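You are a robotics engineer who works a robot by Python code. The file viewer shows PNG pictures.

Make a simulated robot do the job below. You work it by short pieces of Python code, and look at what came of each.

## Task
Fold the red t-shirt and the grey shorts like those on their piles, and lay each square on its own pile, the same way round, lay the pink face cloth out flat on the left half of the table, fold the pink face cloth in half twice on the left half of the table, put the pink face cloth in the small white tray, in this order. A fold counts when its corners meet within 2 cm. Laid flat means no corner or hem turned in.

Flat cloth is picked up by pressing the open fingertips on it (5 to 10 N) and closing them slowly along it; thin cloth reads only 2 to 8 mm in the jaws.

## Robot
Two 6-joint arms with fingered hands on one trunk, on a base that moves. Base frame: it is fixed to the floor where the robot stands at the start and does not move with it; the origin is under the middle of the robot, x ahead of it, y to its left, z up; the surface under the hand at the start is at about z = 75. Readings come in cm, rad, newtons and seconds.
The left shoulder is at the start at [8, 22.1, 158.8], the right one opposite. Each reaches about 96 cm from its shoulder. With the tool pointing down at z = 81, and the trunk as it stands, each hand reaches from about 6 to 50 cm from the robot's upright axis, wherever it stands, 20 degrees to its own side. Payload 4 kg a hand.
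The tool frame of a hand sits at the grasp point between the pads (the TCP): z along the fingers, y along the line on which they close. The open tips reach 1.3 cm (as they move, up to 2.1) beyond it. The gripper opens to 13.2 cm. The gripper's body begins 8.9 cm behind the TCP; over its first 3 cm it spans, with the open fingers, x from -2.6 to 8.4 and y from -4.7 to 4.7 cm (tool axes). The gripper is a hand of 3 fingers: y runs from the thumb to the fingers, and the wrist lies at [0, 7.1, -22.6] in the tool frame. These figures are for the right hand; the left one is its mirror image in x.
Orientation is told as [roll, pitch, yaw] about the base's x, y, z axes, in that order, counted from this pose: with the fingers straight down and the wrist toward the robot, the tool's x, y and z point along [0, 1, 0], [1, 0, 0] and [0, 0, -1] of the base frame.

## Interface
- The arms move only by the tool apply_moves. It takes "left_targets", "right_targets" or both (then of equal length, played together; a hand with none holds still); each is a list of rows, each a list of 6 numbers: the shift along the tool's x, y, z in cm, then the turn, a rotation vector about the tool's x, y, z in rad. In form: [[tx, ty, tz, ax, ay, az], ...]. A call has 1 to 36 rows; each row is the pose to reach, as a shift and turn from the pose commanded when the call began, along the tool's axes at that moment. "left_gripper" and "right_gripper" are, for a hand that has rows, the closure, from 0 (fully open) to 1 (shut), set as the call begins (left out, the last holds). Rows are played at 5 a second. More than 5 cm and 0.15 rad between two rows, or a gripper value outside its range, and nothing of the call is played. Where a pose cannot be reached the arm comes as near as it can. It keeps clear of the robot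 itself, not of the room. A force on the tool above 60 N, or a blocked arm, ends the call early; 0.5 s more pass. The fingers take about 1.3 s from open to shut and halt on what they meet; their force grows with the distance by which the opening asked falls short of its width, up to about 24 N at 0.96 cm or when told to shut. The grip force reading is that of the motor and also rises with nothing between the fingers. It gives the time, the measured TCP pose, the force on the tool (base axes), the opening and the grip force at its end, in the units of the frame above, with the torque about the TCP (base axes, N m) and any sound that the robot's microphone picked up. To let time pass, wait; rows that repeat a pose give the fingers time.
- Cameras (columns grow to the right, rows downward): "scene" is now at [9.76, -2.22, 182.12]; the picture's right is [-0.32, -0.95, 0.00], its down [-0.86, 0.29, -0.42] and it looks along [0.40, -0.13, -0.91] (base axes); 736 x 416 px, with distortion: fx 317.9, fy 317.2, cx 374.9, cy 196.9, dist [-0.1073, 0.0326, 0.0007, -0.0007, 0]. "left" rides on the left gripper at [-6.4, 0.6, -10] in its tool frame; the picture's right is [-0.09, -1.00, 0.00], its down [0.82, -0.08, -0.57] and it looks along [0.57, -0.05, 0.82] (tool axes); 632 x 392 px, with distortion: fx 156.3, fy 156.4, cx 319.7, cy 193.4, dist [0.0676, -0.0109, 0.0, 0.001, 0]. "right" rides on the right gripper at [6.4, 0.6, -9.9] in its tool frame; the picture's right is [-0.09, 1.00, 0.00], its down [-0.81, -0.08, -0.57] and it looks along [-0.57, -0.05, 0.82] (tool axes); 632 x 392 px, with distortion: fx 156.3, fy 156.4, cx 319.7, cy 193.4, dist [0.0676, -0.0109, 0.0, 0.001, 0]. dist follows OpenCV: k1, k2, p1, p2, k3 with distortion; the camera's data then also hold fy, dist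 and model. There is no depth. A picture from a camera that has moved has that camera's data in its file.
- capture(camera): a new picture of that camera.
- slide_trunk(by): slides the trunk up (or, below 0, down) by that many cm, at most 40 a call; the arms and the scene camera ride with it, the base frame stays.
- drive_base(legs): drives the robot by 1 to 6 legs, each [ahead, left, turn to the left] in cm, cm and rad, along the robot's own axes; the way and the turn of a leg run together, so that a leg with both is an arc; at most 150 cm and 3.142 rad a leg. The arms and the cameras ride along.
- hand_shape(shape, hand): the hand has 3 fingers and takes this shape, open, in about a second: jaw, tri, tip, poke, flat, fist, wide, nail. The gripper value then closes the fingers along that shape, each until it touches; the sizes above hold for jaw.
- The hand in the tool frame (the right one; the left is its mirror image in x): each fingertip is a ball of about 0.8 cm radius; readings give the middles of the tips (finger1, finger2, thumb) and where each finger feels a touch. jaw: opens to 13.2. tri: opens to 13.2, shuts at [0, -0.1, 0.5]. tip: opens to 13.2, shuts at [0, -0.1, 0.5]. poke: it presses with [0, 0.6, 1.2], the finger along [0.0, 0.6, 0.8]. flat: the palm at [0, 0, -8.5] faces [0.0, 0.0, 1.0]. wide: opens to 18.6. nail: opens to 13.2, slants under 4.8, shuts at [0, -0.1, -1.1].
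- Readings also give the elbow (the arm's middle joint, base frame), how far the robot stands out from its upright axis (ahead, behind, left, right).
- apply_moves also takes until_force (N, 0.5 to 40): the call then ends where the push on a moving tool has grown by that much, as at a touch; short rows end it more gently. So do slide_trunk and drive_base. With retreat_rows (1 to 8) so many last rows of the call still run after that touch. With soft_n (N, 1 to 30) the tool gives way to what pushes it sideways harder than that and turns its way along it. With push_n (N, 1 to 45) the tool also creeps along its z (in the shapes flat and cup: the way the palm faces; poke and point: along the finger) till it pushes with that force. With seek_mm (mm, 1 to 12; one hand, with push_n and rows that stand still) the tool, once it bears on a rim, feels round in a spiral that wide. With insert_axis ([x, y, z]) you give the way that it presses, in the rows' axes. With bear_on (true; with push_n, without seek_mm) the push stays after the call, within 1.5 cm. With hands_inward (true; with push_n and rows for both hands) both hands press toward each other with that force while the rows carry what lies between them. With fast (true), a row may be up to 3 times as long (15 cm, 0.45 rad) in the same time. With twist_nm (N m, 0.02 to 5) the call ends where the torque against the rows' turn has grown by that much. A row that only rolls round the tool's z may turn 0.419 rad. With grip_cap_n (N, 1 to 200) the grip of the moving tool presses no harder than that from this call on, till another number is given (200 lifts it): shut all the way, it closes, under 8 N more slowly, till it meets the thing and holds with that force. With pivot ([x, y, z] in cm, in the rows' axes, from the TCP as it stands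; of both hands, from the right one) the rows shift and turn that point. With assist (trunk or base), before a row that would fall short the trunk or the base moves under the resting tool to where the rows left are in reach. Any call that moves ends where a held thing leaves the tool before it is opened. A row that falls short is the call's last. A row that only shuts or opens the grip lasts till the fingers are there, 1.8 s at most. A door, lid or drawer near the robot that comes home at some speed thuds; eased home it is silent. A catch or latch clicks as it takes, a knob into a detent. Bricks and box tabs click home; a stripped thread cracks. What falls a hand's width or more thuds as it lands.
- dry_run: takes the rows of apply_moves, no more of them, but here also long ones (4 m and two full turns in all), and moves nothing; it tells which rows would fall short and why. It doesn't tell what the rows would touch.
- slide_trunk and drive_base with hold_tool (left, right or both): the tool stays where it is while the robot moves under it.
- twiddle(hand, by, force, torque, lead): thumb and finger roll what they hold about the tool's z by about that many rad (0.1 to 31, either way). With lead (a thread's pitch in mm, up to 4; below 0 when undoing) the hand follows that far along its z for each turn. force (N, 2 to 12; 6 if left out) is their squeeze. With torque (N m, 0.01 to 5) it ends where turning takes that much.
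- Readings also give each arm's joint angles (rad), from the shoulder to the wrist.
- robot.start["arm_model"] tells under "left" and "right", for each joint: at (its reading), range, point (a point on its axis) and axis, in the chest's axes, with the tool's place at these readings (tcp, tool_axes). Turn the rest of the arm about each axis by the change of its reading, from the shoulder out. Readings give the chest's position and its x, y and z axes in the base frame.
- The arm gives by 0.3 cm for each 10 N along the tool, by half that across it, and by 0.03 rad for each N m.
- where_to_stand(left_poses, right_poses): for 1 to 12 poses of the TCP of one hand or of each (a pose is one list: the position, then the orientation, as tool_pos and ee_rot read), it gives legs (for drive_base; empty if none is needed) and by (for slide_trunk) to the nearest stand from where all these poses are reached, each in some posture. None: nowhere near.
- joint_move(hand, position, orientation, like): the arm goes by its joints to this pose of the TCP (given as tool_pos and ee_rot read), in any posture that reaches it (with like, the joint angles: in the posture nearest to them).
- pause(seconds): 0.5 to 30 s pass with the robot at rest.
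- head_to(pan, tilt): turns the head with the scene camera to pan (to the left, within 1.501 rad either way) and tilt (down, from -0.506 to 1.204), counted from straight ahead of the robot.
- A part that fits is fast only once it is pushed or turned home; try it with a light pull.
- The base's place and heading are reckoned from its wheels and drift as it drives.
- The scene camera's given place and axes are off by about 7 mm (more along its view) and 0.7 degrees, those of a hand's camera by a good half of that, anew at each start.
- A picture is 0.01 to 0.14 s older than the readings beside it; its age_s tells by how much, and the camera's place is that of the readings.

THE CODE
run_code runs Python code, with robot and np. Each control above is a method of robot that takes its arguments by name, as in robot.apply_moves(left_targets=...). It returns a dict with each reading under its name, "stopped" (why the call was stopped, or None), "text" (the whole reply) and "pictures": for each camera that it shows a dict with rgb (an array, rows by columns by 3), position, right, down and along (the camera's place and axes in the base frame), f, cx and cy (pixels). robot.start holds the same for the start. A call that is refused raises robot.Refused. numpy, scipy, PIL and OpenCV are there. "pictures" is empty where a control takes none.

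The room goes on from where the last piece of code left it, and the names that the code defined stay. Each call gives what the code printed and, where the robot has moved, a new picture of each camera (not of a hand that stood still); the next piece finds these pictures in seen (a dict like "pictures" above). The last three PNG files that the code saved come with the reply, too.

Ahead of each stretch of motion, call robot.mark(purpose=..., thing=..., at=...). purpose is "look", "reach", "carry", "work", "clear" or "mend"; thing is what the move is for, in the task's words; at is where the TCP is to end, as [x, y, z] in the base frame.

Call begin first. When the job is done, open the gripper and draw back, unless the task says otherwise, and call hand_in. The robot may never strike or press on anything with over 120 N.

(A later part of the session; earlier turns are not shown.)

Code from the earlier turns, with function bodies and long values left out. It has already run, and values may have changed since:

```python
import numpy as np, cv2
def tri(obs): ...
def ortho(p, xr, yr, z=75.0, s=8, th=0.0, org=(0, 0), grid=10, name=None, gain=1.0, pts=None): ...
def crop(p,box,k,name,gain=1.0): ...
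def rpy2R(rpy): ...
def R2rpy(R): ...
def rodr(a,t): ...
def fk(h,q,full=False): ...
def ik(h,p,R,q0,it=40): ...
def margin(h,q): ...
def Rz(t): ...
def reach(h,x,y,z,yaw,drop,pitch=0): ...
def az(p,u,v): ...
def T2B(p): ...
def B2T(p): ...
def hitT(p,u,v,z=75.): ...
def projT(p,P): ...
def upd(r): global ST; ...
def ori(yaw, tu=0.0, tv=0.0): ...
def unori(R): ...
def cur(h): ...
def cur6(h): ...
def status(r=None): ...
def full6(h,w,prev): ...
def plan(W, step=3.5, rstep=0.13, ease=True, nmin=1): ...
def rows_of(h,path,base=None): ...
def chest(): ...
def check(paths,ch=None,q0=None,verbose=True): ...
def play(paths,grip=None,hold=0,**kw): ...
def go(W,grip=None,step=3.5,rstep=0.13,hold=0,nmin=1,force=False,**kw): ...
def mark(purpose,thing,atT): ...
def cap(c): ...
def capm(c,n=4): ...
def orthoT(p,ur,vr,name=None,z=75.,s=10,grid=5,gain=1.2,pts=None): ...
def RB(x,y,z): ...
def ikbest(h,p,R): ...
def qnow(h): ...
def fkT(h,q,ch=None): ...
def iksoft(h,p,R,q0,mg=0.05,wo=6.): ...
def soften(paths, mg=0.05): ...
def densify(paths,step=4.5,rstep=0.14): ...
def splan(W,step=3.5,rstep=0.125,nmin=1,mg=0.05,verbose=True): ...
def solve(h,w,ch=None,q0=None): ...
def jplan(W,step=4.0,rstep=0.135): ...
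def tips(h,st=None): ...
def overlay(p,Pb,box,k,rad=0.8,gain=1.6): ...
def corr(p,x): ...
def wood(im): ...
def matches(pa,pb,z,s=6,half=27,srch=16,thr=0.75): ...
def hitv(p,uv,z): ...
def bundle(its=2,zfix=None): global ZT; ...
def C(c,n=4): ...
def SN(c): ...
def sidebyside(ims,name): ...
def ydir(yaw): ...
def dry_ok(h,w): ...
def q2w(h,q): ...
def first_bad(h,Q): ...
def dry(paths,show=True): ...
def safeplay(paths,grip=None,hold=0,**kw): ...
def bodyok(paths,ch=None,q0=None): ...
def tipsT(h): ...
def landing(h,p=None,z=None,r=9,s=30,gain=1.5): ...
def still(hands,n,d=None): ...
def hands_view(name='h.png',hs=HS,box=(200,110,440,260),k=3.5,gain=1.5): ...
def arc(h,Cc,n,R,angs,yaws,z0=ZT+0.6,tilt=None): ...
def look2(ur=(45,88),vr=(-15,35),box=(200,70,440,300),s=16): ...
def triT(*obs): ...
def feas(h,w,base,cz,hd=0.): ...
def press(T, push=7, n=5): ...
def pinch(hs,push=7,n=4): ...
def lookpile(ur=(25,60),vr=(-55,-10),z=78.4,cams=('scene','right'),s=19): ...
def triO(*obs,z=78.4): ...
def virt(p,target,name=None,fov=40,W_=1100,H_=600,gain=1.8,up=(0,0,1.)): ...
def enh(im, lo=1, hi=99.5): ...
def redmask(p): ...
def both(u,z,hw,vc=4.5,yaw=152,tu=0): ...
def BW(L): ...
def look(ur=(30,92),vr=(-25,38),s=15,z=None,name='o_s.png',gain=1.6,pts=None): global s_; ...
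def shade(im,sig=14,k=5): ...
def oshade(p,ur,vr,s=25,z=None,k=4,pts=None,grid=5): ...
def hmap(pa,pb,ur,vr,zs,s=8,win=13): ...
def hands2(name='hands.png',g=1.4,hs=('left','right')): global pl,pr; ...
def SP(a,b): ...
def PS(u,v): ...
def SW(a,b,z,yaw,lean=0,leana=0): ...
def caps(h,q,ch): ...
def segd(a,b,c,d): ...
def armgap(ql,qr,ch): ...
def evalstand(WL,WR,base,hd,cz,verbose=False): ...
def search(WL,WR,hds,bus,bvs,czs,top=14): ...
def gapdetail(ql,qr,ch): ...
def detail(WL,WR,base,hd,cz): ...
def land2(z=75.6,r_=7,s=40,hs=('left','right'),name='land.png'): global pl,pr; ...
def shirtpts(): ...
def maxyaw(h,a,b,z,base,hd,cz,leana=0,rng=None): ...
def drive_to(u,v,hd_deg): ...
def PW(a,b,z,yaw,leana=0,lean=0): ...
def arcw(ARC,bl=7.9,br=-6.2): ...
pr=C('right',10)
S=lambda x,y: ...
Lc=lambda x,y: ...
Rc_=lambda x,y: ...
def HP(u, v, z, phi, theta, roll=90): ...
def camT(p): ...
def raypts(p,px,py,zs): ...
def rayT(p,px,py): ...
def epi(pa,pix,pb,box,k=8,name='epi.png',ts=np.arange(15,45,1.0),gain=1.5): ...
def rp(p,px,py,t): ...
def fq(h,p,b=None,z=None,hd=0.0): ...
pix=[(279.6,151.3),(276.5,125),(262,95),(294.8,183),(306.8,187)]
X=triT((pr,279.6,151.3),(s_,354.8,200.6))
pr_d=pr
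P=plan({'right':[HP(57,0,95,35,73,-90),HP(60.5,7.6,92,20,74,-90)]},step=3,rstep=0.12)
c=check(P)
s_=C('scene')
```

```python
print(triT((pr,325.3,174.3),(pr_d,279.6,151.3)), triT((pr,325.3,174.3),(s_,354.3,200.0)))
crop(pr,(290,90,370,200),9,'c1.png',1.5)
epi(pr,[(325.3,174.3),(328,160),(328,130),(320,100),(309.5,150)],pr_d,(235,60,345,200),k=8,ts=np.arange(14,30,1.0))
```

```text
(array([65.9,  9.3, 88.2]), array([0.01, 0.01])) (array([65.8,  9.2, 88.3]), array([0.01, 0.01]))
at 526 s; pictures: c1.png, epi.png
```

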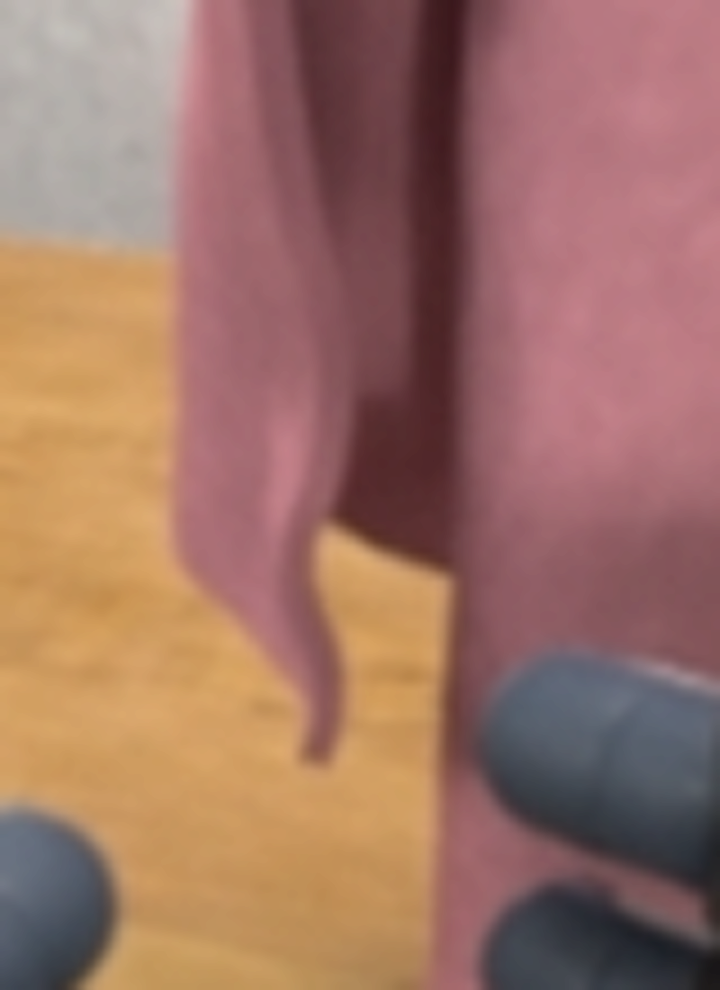

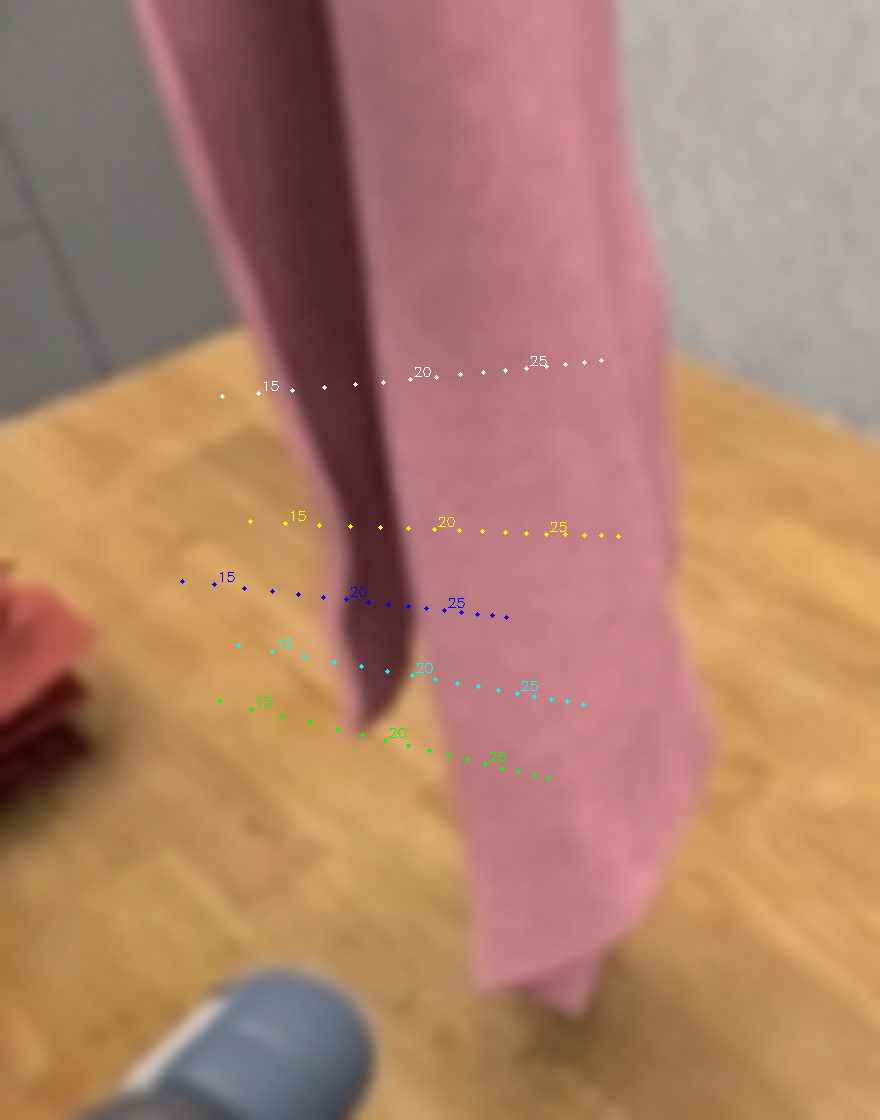

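```python
print(rp(pr,328,160,17),rp(pr,328,130,16.5),rp(pr,309.5,150,22))
P=plan({'right':[HP(64.0,9.0,90.9,21,75,-90),HP(67.0,10.2,90.4,23,76,-90)]},step=1.2)
c=check(P)
r=safeplay(P,hold=2)
status(); print(tipsT('right'))
s_=C('scene'); hands2(hs=('right',))
crop(s_,(325,135,410,250),9,'c2.png',1.5)
```

```text
[65.59583795  8.73426073 90.63783724] [66.76462866  8.98137355 93.29313224] [69.24597643 12.52067525 88.75619046]
 chk right n 8 err 0.02 margin [1.22 0.89 0.97 0.68 1.33 2.38] maxdq [0.02 0.04 0.05 0.02 0.03 0.02] |q5|min 0.51 elbow zmin 119 qend [-0.55 -0.05  1.01  2.12 -0.68 -0.62]
t 528.0 stopped None base [17.9  3. ] -0.289 chest z 156.71
  left [  70.     7.9  112.  -149.7   23.9  -36.3] F [-0.4 -0.1 -0.9] w 0.01 gf 24.4 q [-0.25 -0.18  2.13 -0.14 -0.95 -2.04]
  right [ 66.9  10.3  90.5 -66.7  70.1  30. ] F [-0.4  0.2 -0.4] w 3.14 gf 0.0 q [-0.55 -0.04  0.99  2.13 -0.68 -0.65]
[[68.53987376  8.35393852 91.50416829]
 [67.91303998  8.08030975 89.18022623]
 [66.22403008 12.71179838 90.3599544 ]]
at 529 s; pictures: scene, right, hands.png, c2.png
```

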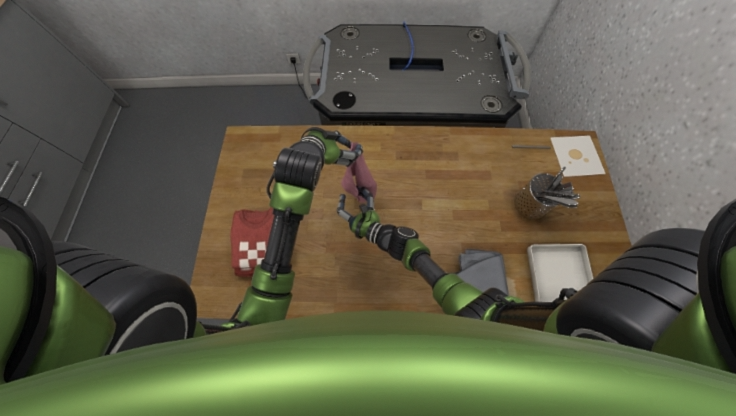

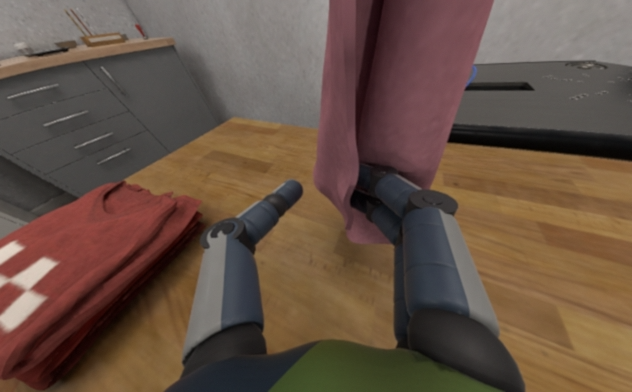

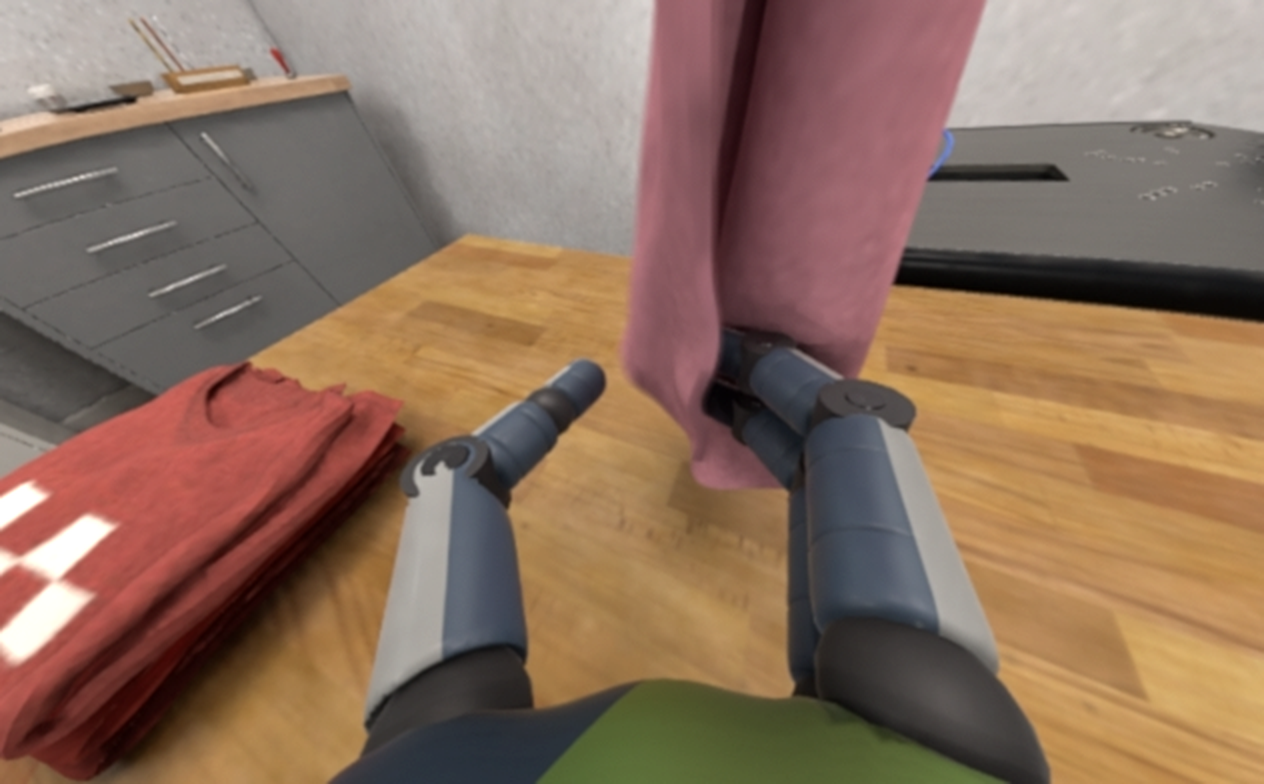

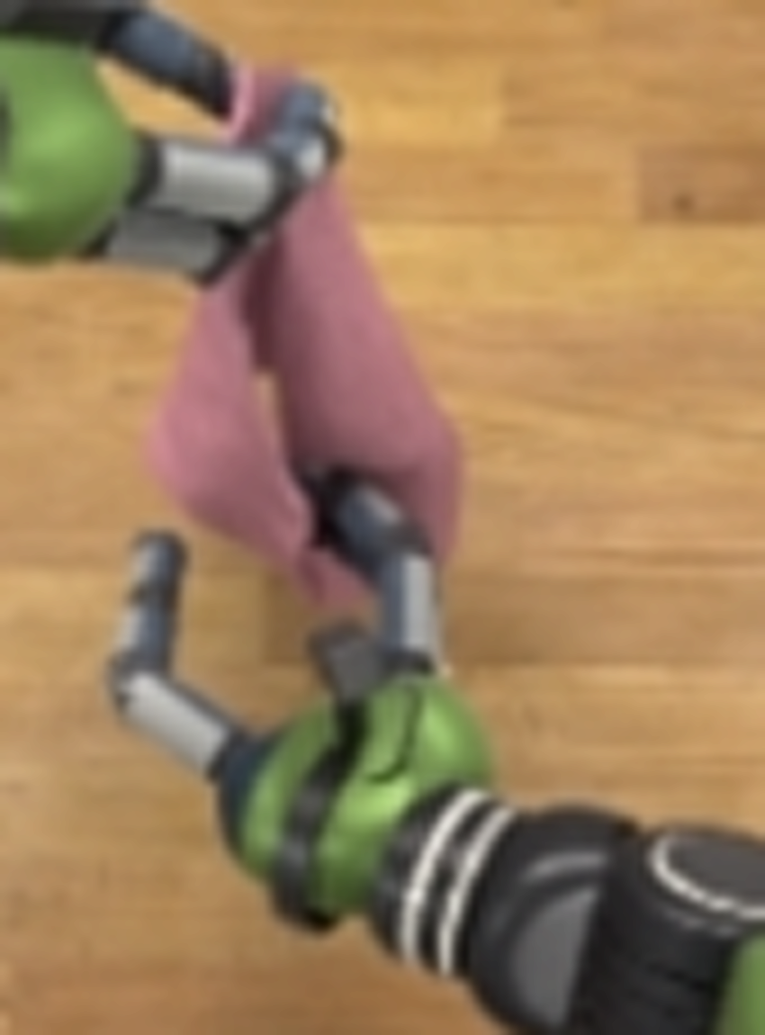

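```python
r=upd(robot.apply_moves(right_targets=[[0]*6]*5,right_gripper=1.0,grip_cap_n=200))
status(); print(r['right_fingertips'])
s_=C('scene'); hands2(hs=('right',))
crop(s_,(325,135,410,250),9,'c2.png',1.5)
```

```text
t 531.8 stopped None base [17.9  3. ] -0.289 chest z 156.71
  left [  70.     7.9  112.  -149.7   23.9  -36.3] F [-1.1 -0.8 -1.4] w 0.01 gf 24.2 q [-0.25 -0.18  2.13 -0.14 -0.95 -2.04]
  right [ 66.9  10.3  90.5 -66.7  70.1  30. ] F [-0.  -0.3  1.2] w 0.0 gf 23.9 q [-0.55 -0.04  0.99  2.13 -0.68 -0.64]
[[1.19, 0.63, 0.61], [-1.14, 0.57, 0.61], [0.01, -0.89, 0.39]]
at 532 s; pictures: scene, right, hands.png, c2.png
```

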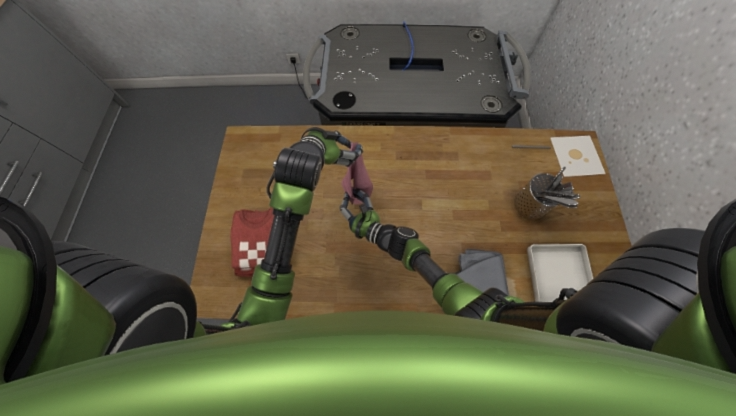

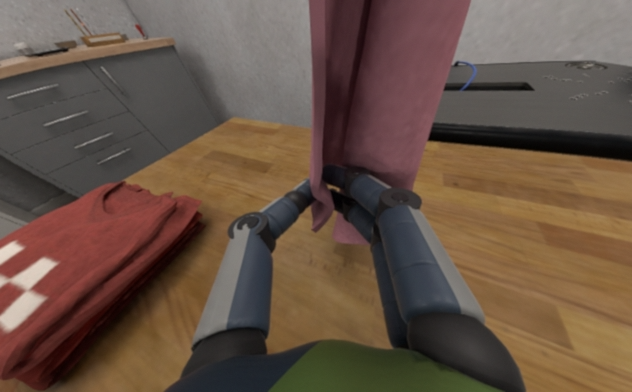

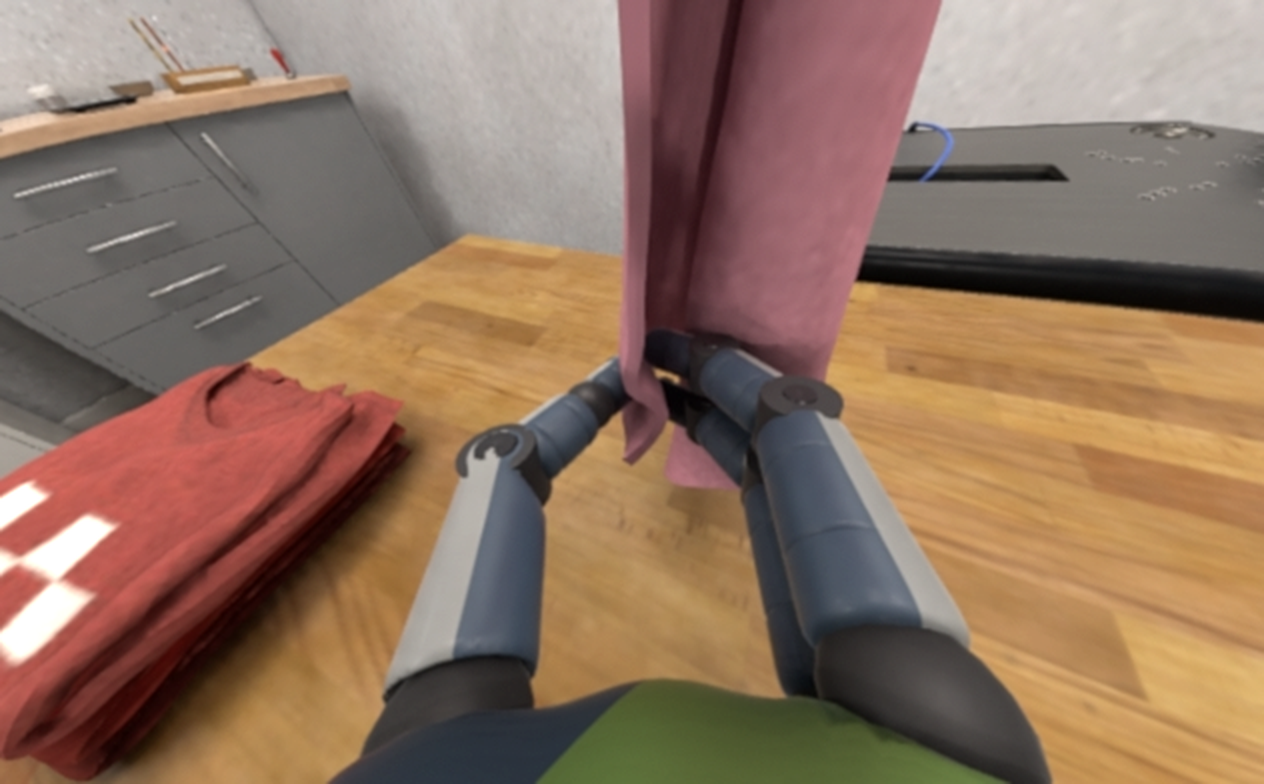

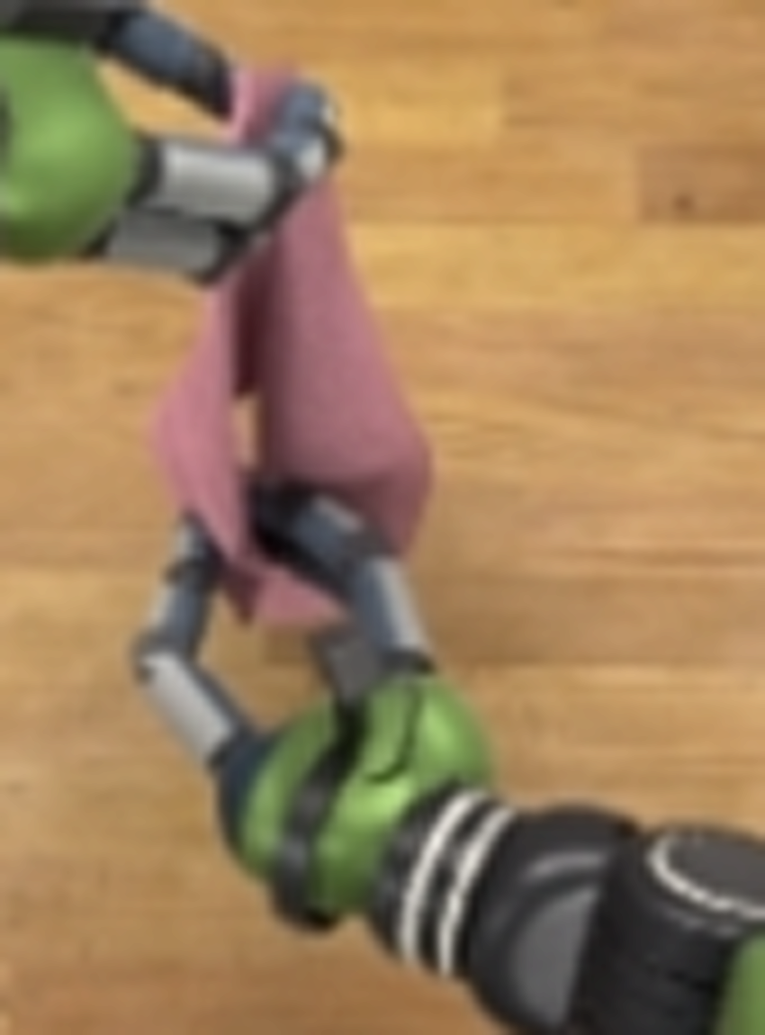

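```python
WL=[[71,10,112,-105,42,-22],[72,13,111,-55,52,-8],[72,14,108,-15,50,0],[72,13.5,105.5,0,46,0]]
WR=[HP(62,5.5,94,33,70,-90),[63,-1,100,-38,55,25],[69,-6.5,104.5,-10,50,10],[72,-7.5,105.5,0,46,0]]
P=plan({'left':WL,'right':WR},step=2.6,rstep=0.13)
c=check(P); print(bodyok(P))
ql,qr=c['left'][0],c['right'][0]
print([gapdetail(a,b,chest())[0] for a,b in list(zip(ql,qr))[::3]])
print(type(P['left']),P['left'][0])
for b in [(0,8.5),(3,8.5)]:
  for z in [152,146,142]:
    print(b,z)
    for p in [[63,19,100,0,40,0],[48,19,88,0,40,0],[33.5,19,77.5,0,45,0],[28,19,80,0,45,0],[54,19,76.8,0,0,0],[48,19,82,0,15,0],[38,19,78.5,0,40,0]]:
        print('   ',p,fq('left',p,b,z))
```

```text
chk left n 21 err 0.01 margin [1.39 0.97 0.42 2.15 0.17 1.05] maxdq [0.04 0.01 0.02 0.13 0.08 0.17] |q5|min 0.95 elbow zmin 119 qend [-0.32 -0.03  1.93 -0.03 -1.8   0.32]
 chk right n 21 err 0.00 margin [1.34 0.78 0.56 0.8  0.21 2.44] maxdq [0.04 0.06 0.08 0.13 0.1  0.11] |q5|min 0.68 elbow zmin 119 qend [-0.33 -0.02  1.92 -0.03 -1.8   0.31]
True
[(11.3, 'fing', 'cam'), (12.4, 'fing', 'cam'), (11.9, 'cam', 'cam'), (9.4, 'cam', 'cam'), (7.2, 'cam', 'cam'), (5.6, 'cam', 'cam'), (4.3, 'cam', 'cam'), (2.8, 'cam', 'cam')]
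<class 'numpy.ndarray'> [  70.09280034    8.08360257  112.         -146.21563152   25.6742391   -35.16756964]
(0, 8.5) 152
    [63, 19, 100, 0, 40, 0] (True, [-0.25, 0.27, 1.57, -0.0, -1.84, 0.25])
    [48, 19, 88, 0, 40, 0] (True, [-0.36, -0.13, 1.69, 0.0, -1.56, 0.36])
    [33.5, 19, 77.5, 0, 45, 0] (True, [-0.67, -0.4, 1.56, -0.06, -1.09, 0.7])
    [28, 19, 80, 0, 45, 0] (True, [-0.91, -0.52, 1.71, -0.07, -1.14, 0.94])
    [54, 19, 76.8, 0, 0, 0] (False, [-0.22, 0.55, 0.53, 0.13, -1.75, 0.19])
    [48, 19, 82, 0, 15, 0] (True, [-0.28, 0.16, 1.24, 0.12, -1.82, 0.28])
    [38, 19, 78.5, 0, 40, 0] (True, [-0.51, -0.29, 1.54, 0.0, -1.25, 0.51])
(0, 8.5) 146
    [63, 19, 100, 0, 40, 0] (False, [-0.25, 0.3, 1.69, -0.0, -2.0, 0.25])
    [48, 19, 88, 0, 40, 0] (True, [-0.36, -0.13, 1.87, 0.0, -1.74, 0.36])
    [33.5, 19, 77.5, 0, 45, 0] (True, [-0.67, -0.47, 1.79, -0.06, -1.26, 0.69])
    [28, 19, 80, 0, 45, 0] (True, [-0.91, -0.59, 1.93, -0.07, -1.29, 0.92])
    [54, 19, 76.8, 0, 0, 0] (True, [-0.22, 0.65, 0.46, 0.14, -1.79, 0.2])
    [48, 19, 82, 0, 15, 0] (False, [-0.28, 0.13, 1.46, 0.13, -2.0, 0.31])
    [38, 19, 78.5, 0, 40, 0] (True, [-0.51, -0.35, 1.77, 0.0, -1.43, 0.51])
(0, 8.5) 142
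    [63, 19, 100, 0, 40, 0] (False, [-0.25, 0.34, 1.76, -0.0, -2.01, 0.25])
    [48, 19, 88, 0, 40, 0] (True, [-0.36, -0.12, 1.97, 0.0, -1.85, 0.36])
    [33.5, 19, 77.5, 0, 45, 0] (True, [-0.67, -0.5, 1.93, -0.05, -1.37, 0.68])
    [28, 19, 80, 0, 45, 0] (True, [-0.91, -0.62, 2.07, -0.07, -1.4, 0.92])
    [54, 19, 76.8, 0, 0, 0] (False, [-0.22, 0.53, 0.8, 0.15, -2.01, 0.23])
    [48, 19, 82, 0, 15, 0] (False, [-0.28, 0.12, 1.58, 0.14, -2.01, 0.32])
    [38, 19, 78.5, 0, 40, 0] (True, [-0.51, -0.37, 1.9, 0.0, -1.54, 0.51])
(3, 8.5) 152
    [63, 19, 100, 0, 40, 0] (True, [-0.27, 0.19, 1.67, 0.0, -1.87, 0.27])
    [48, 19, 88, 0, 40, 0] (True, [-0.4, -0.2, 1.75, 0.0, -1.56, 0.4])
    [33.5, 19, 77.5, 0, 45, 0] (True, [-0.79, -0.45, 1.59, -0.07, -1.08, 0.82])
    [28, 19, 80, 0, 45, 0] (True, [-1.09, -0.56, 1.73, -0.08, -1.13, 1.12])
    [54, 19, 76.8, 0, 0, 0] (False, [-0.23, 0.51, 0.56, 0.15, -1.74, 0.2])
    [48, 19, 82, 0, 15, 0] (True, [-0.3, 0.08, 1.34, 0.13, -1.84, 0.31])
    [38, 19, 78.5, 0, 40, 0] (True, [-0.58, -0.36, 1.59, 0.0, -1.24, 0.58])
(3, 8.5) 146
    [63, 19, 100, 0, 40, 0] (False, [-0.27, 0.23, 1.8, 0.0, -2.01, 0.27])
    [48, 19, 88, 0, 40, 0] (True, [-0.4, -0.21, 1.93, 0.0, -1.73, 0.4])
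    [33.5, 19, 77.5, 0, 45, 0] (True, [-0.79, -0.52, 1.82, -0.06, -1.24, 0.81])
    [28, 19, 80, 0, 45, 0] (True, [-1.09, -0.63, 1.95, -0.08, -1.28, 1.11])
    [54, 19, 76.8, 0, 0, 0] (True, [-0.23, 0.47, 0.77, 0.16, -1.92, 0.23])
    [48, 19, 82, 0, 15, 0] (False, [-0.3, 0.05, 1.55, 0.14, -2.01, 0.33])
    [38, 19, 78.5, 0, 40, 0] (True, [-0.58, -0.41, 1.82, 0.0, -1.4, 0.58])
(3, 8.5) 142
    [63, 19, 100, 0, 40, 0] (False, [-0.27, 0.27, 1.87, 0.0, -2.01, 0.27])
    [48, 19, 88, 0, 40, 0] (True, [-0.4, -0.2, 2.04, 0.0, -1.85, 0.4])
    [33.5, 19, 77.5, 0, 45, 0] (True, [-0.79, -0.56, 1.96, -0.06, -1.35, 0.8])
    [28, 19, 80, 0, 45, 0] (True, [-1.09, -0.66, 2.09, -0.08, -1.39, 1.1])
    [54, 19, 76.8, 0, 0, 0] (False, [-0.23, 0.41, 0.99, 0.17, -2.01, 0.26])
    [48, 19, 82, 0, 15, 0] (False, [-0.3, 0.04, 1.68, 0.15, -2.01, 0.35])
    [38, 19, 78.5, 0, 40, 0] (True, [-0.58, -0.44, 1.95, 0.0, -1.52, 0.58])
at 532 s; pictures: none, as the robot has not moved
```

```python
WL=[[71,10,112,-105,42,-22],[72,13,111,-55,52,-10],[72,14,108,-10,50,-8],[72,13.6,105.5,8,46,-10]]
WR=[HP(62,5.5,94,33,70,-90),[63,-1,100,-38,55,25],[69,-6.5,104.5,-15,50,14],[72,-7.6,105.5,-8,46,10]]
P=plan({'left':WL,'right':WR},step=2.6,rstep=0.13)
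c=check(P); print(bodyok(P))
ql,qr=c['left'][0],c['right'][0]
print([gapdetail(a,b,chest())[0] for a,b in list(zip(ql,qr))[::3]])
print(np.round(np.linalg.norm(P['left'][:,:3]-P['right'][:,:3],axis=1),1))
assert np.linalg.norm(P['left'][:,:3]-P['right'][:,:3],axis=1).max()<22.0
mark('work','pink face cloth',[72,3,105.5])
r=safeplay(P,hold=3)
status()
s_=C('scene'); hands2()
virt(s_,[72,3,95],'v0.png',fov=28,W_=1000,H_=800,gain=1.5)
```

```text
chk left n 23 err 0.01 margin [1.39 0.97 0.42 2.16 0.23 1.05] maxdq [0.04 0.01 0.03 0.13 0.08 0.17] |q5|min 0.95 elbow zmin 119 qend [-0.18 -0.06  1.95  0.23 -1.74  0.29]
 chk right n 23 err 0.01 margin [1.34 0.78 0.57 0.8  0.27 2.43] maxdq [0.04 0.05 0.08 0.12 0.07 0.1 ] |q5|min 0.68 elbow zmin 119 qend [-0.19 -0.06  1.94  0.23 -1.73  0.28]
True
[(11.3, 'fing', 'cam'), (12.3, 'fing', 'cam'), (12.0, 'cam', 'cam'), (9.7, 'cam', 'cam'), (7.5, 'cam', 'cam'), (6.7, 'cam', 'cam'), (6.5, 'cam', 'cam'), (6.7, 'cam', 'cam')]
[21.7 21.5 21.3 21.1 21.  20.8 20.5 20.2 19.9 19.8 19.8 19.8 19.9 20.  20.1 20.3 20.5 20.7 21.  21.1 21.2 21.2 21.2]
t 537.3 stopped None base [17.9  3. ] -0.289 chest z 156.6
  left [ 72.1  13.7 105.6   7.9  45.8  -9.4] F [-0.2 -0.7 -0.5] w 0.01 gf 24.3 q [-0.18 -0.06  1.95  0.22 -1.74  0.28]
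  right [ 72.1  -7.5 105.3  -8.4  45.8  10.1] F [ 0.3 -0.5 -0.6] w 0.0 gf 23.7 q [-0.2  -0.06  1.93  0.24 -1.72  0.3 ]
at 539 s; pictures: scene, right, left, hands.png, v0.png
```

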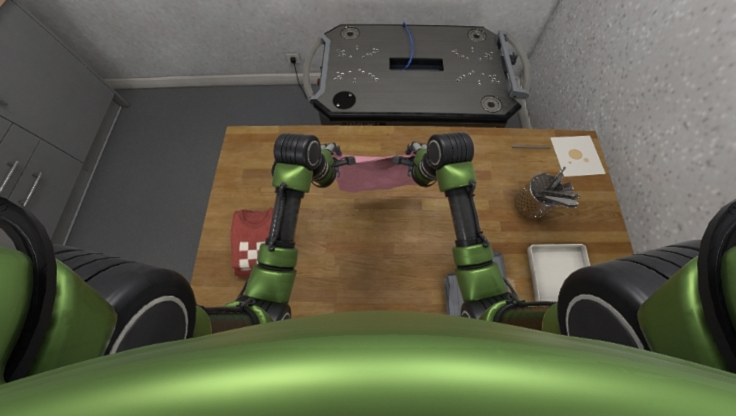

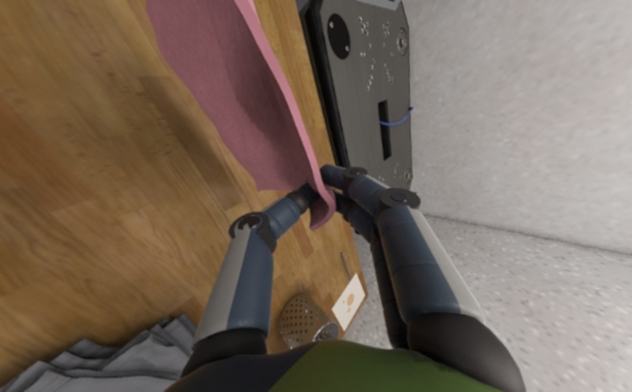

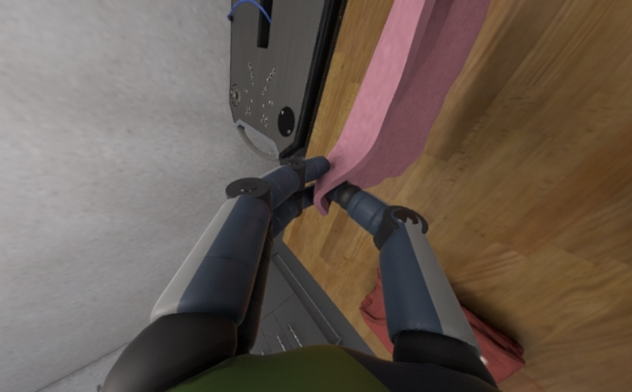

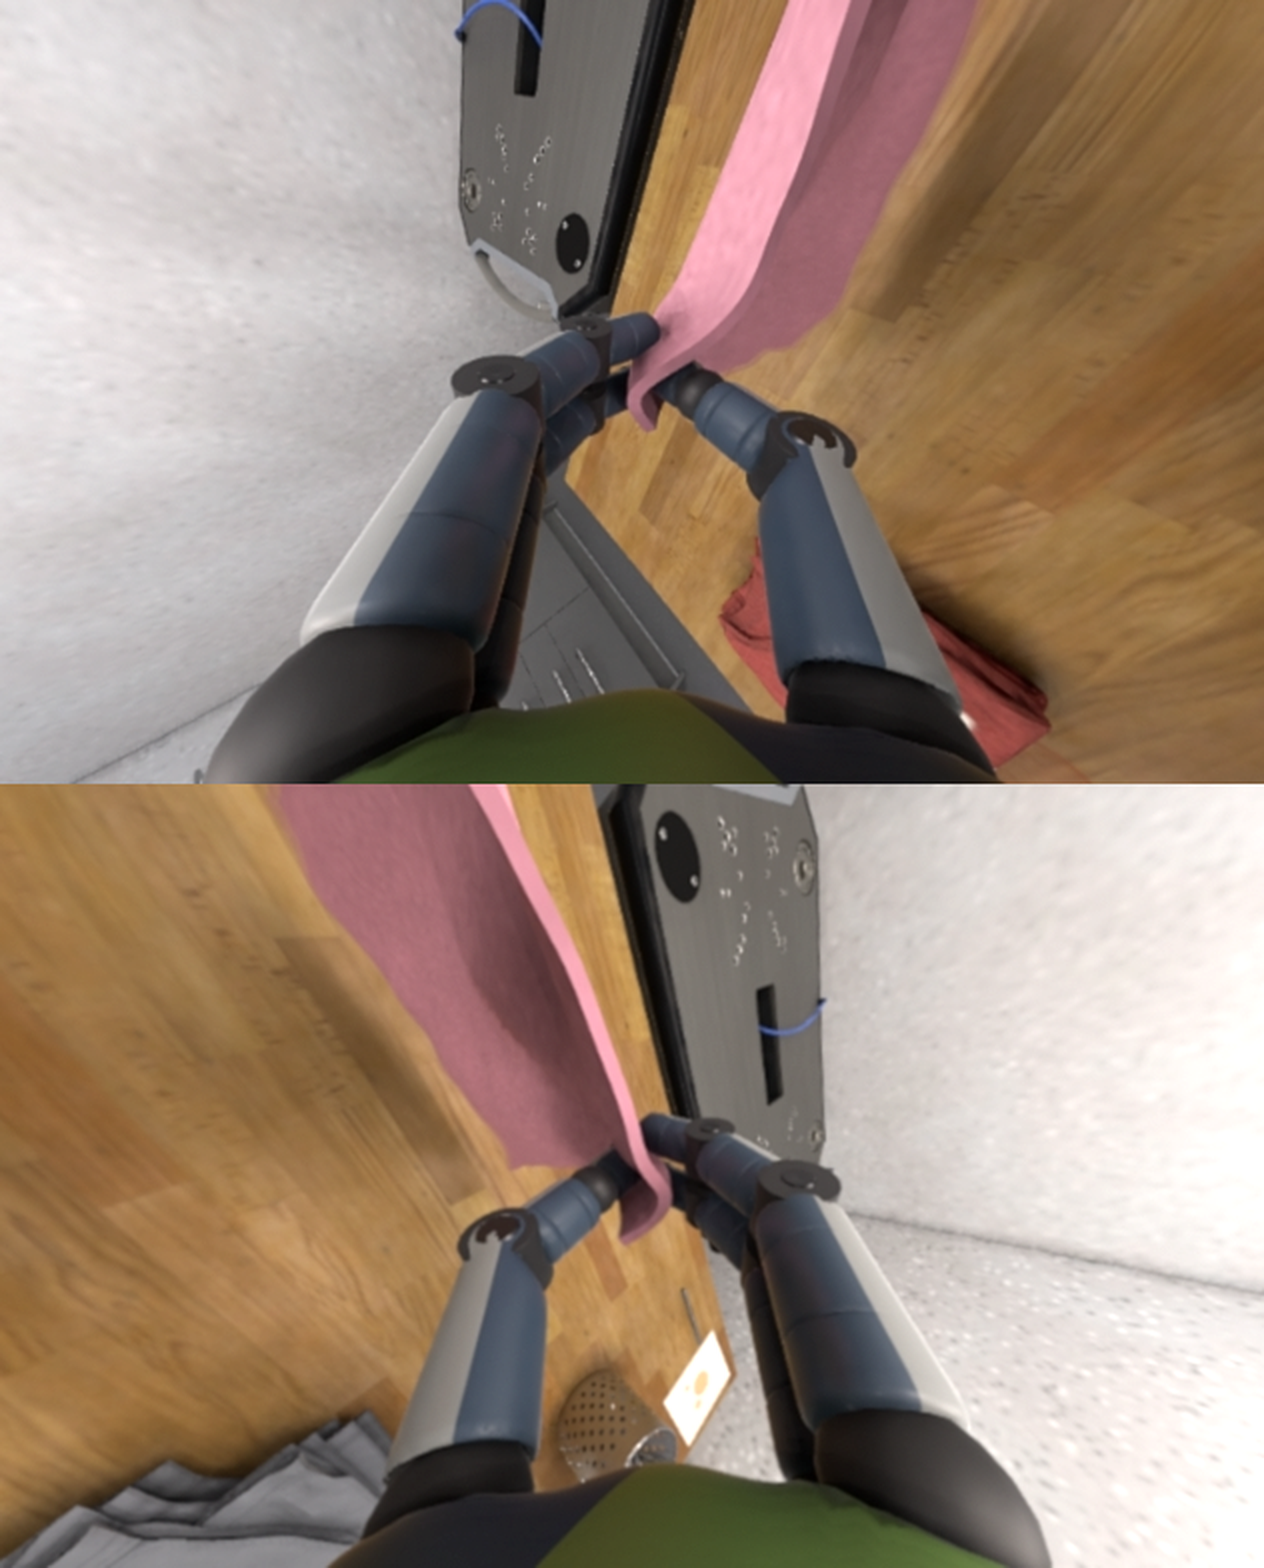

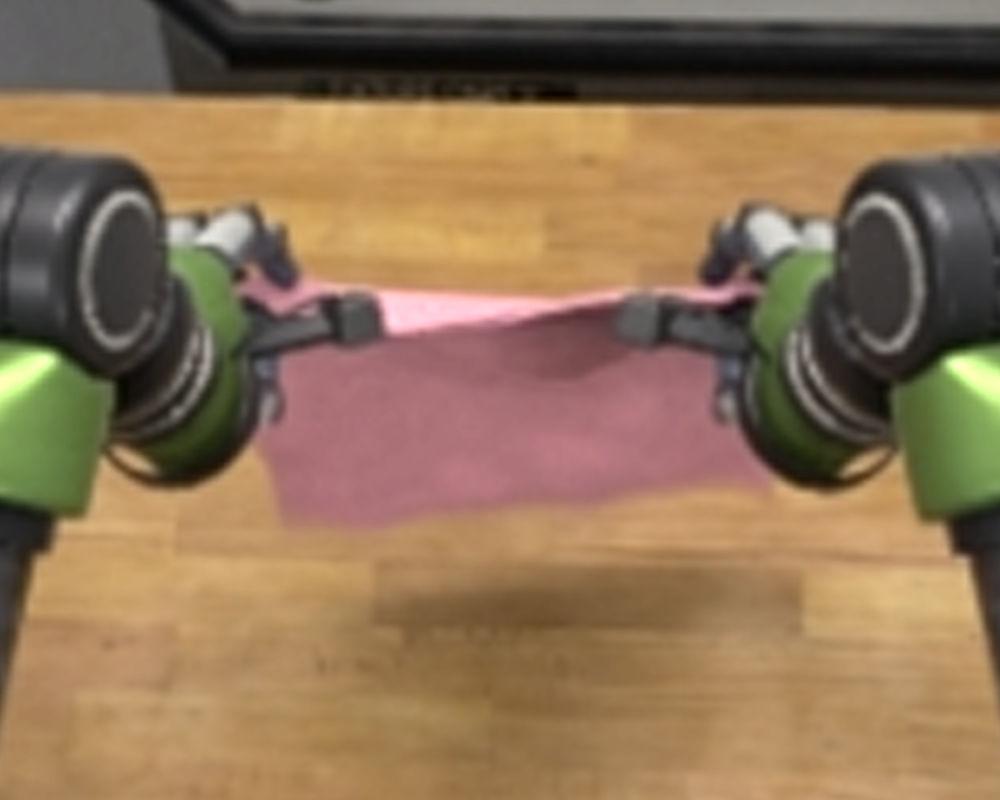

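```python
mark('carry','pink face cloth',[34,8.5,77.8])
drive_to(2.0,8.5,0)
status()
vc=8.6; hw=10.75
def two(u,z,tu,yaw=8,tv=10,hw_=None,vc_=None):
    w=hw if hw_ is None else hw_; c_=vc if vc_ is None else vc_
    return [u,c_+w,z,yaw,tu,-tv],[u,c_-w,z,-yaw,tu,tv]
path=[(62,103,44),(62.5,100.3,44),(59,97.3,43),(53,92.2,42),(44,84.2,40),(37.5,79.2,38),(34.5,77.9,38)]
WL=[two(*p)[0] for p in path]; WR=[two(*p)[1] for p in path]
P=plan({'left':WL,'right':WR},step=2.0)
c=check(P); print(bodyok(P))
ql,qr=c['left'][0],c['right'][0]
print([gapdetail(a,b,chest())[0] for a,b in list(zip(ql,qr))[::4]])
print(np.round(P['left'][:,:3],1))
```

```text
leg [-16.183   5.509   0.006]
t 540.7 stopped None base [1.6 8.3] -0.288 chest z 156.76
  left [ 55.6  19.4 105.6   8.1  46.1  -9.7] F [ 0.2 -0.3 -0.2] w 0.01 gf 24.0 q [-0.18 -0.06  1.95  0.23 -1.73  0.28]
  right [ 55.7  -1.7 105.4  -8.1  45.7  10.3] F [ 0.8 -0.6 -0.2] w 0.0 gf 24.3 q [-0.2  -0.06  1.93  0.24 -1.72  0.3 ]
 chk left n 25 err 0.02 margin [1.51 0.78 0.64 2.57 0.26 2.73] maxdq [0.03 0.05 0.08 0.01 0.05 0.02] |q5|min 1.01 elbow zmin 119 qend [-0.36 -0.37  1.41  0.29 -1.01  0.25]
 chk right n 25 err 0.02 margin [1.49 0.78 0.66 2.57 0.27 2.71] maxdq [0.03 0.05 0.08 0.01 0.05 0.02] |q5|min 1.00 elbow zmin 119 qend [-0.38 -0.37  1.41  0.3  -1.    0.28]
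True
[(6.7, 'cam', 'cam'), (7.1, 'cam', 'cam'), (7.1, 'cam', 'cam'), (7.1, 'cam', 'cam'), (7.1, 'cam', 'cam'), (7.2, 'cam', 'cam'), (7.2, 'cam', 'cam')]
[[ 56.5  19.4 105.6]
 [ 58.3  19.4 105.4]
 [ 60.1  19.4 104.7]
 [ 61.7  19.4 103.5]
 [ 62.4  19.4 101.7]
 [ 62.3  19.4  99.8]
 [ 60.8  19.4  98.5]
 [ 59.2  19.4  97.4]
 [ 57.7  19.4  96.2]
 [ 56.2  19.4  94.9]
 [ 54.7  19.4  93.6]
 [ 53.2  19.4  92.3]
 [ 51.7  19.4  91. ]
 [ 50.2  19.4  89.7]
 [ 48.8  19.4  88.4]
 [ 47.3  19.4  87.1]
 [ 45.8  19.4  85.8]
 [ 44.3  19.4  84.5]
 [ 42.8  19.4  83.2]
 [ 41.3  19.4  81.9]
 [ 39.8  19.4  80.7]
 [ 38.2  19.4  79.6]
 [ 36.4  19.4  78.7]
 [ 35.1  19.4  78.1]
 [ 34.5  19.4  77.9]]
at 541 s; pictures: scene, right, left
```

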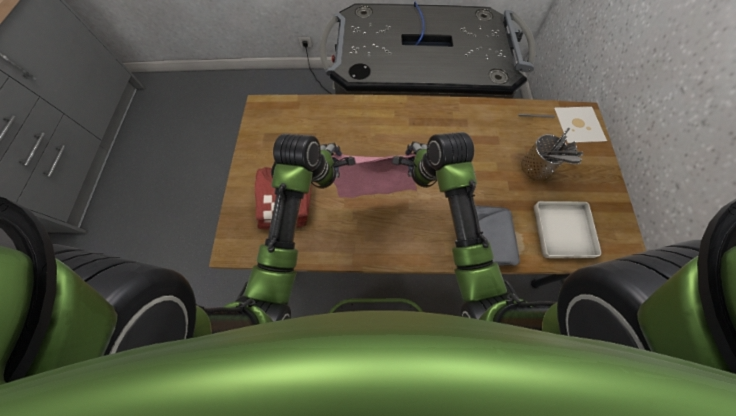

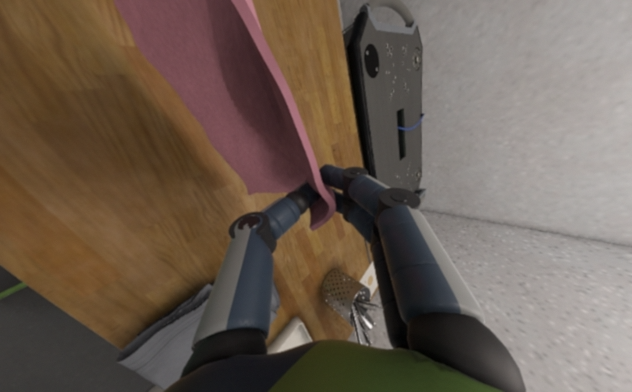

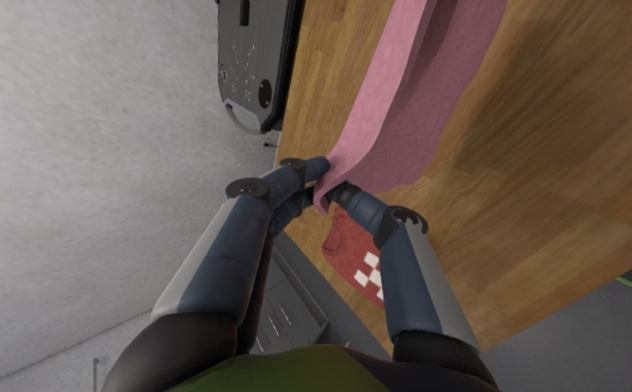

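```python
path=[(62,103,44),(62.5,100.3,44),(59,97.3,43),(53,92.2,42),(44,84.2,40),(37.5,79.4,38)]
WL=[two(*p)[0] for p in path]; WR=[two(*p)[1] for p in path]
P=plan({'left':WL,'right':WR},step=1.8)
r=safeplay(P)
status()
look((22,70),(-14,32),20,z=75.5)
hands2()
```

```text
t 549.3 stopped None base [1.6 8.3] -0.288 chest z 156.59
  left [37.6 19.3 79.4  8.3 38.2 -9.9] F [0.3 0.2 0.6] w 0.01 gf 23.6 q [-0.31 -0.32  1.42  0.28 -1.07  0.23]
  right [37.6 -2.3 79.4 -8.1 38.1  9.9] F [-0.5  0.2 -0.1] w 0.0 gf 23.6 q [-0.33 -0.32  1.42  0.28 -1.07  0.25]
at 552 s; pictures: scene, right, left, o_s.png, hands.png
```

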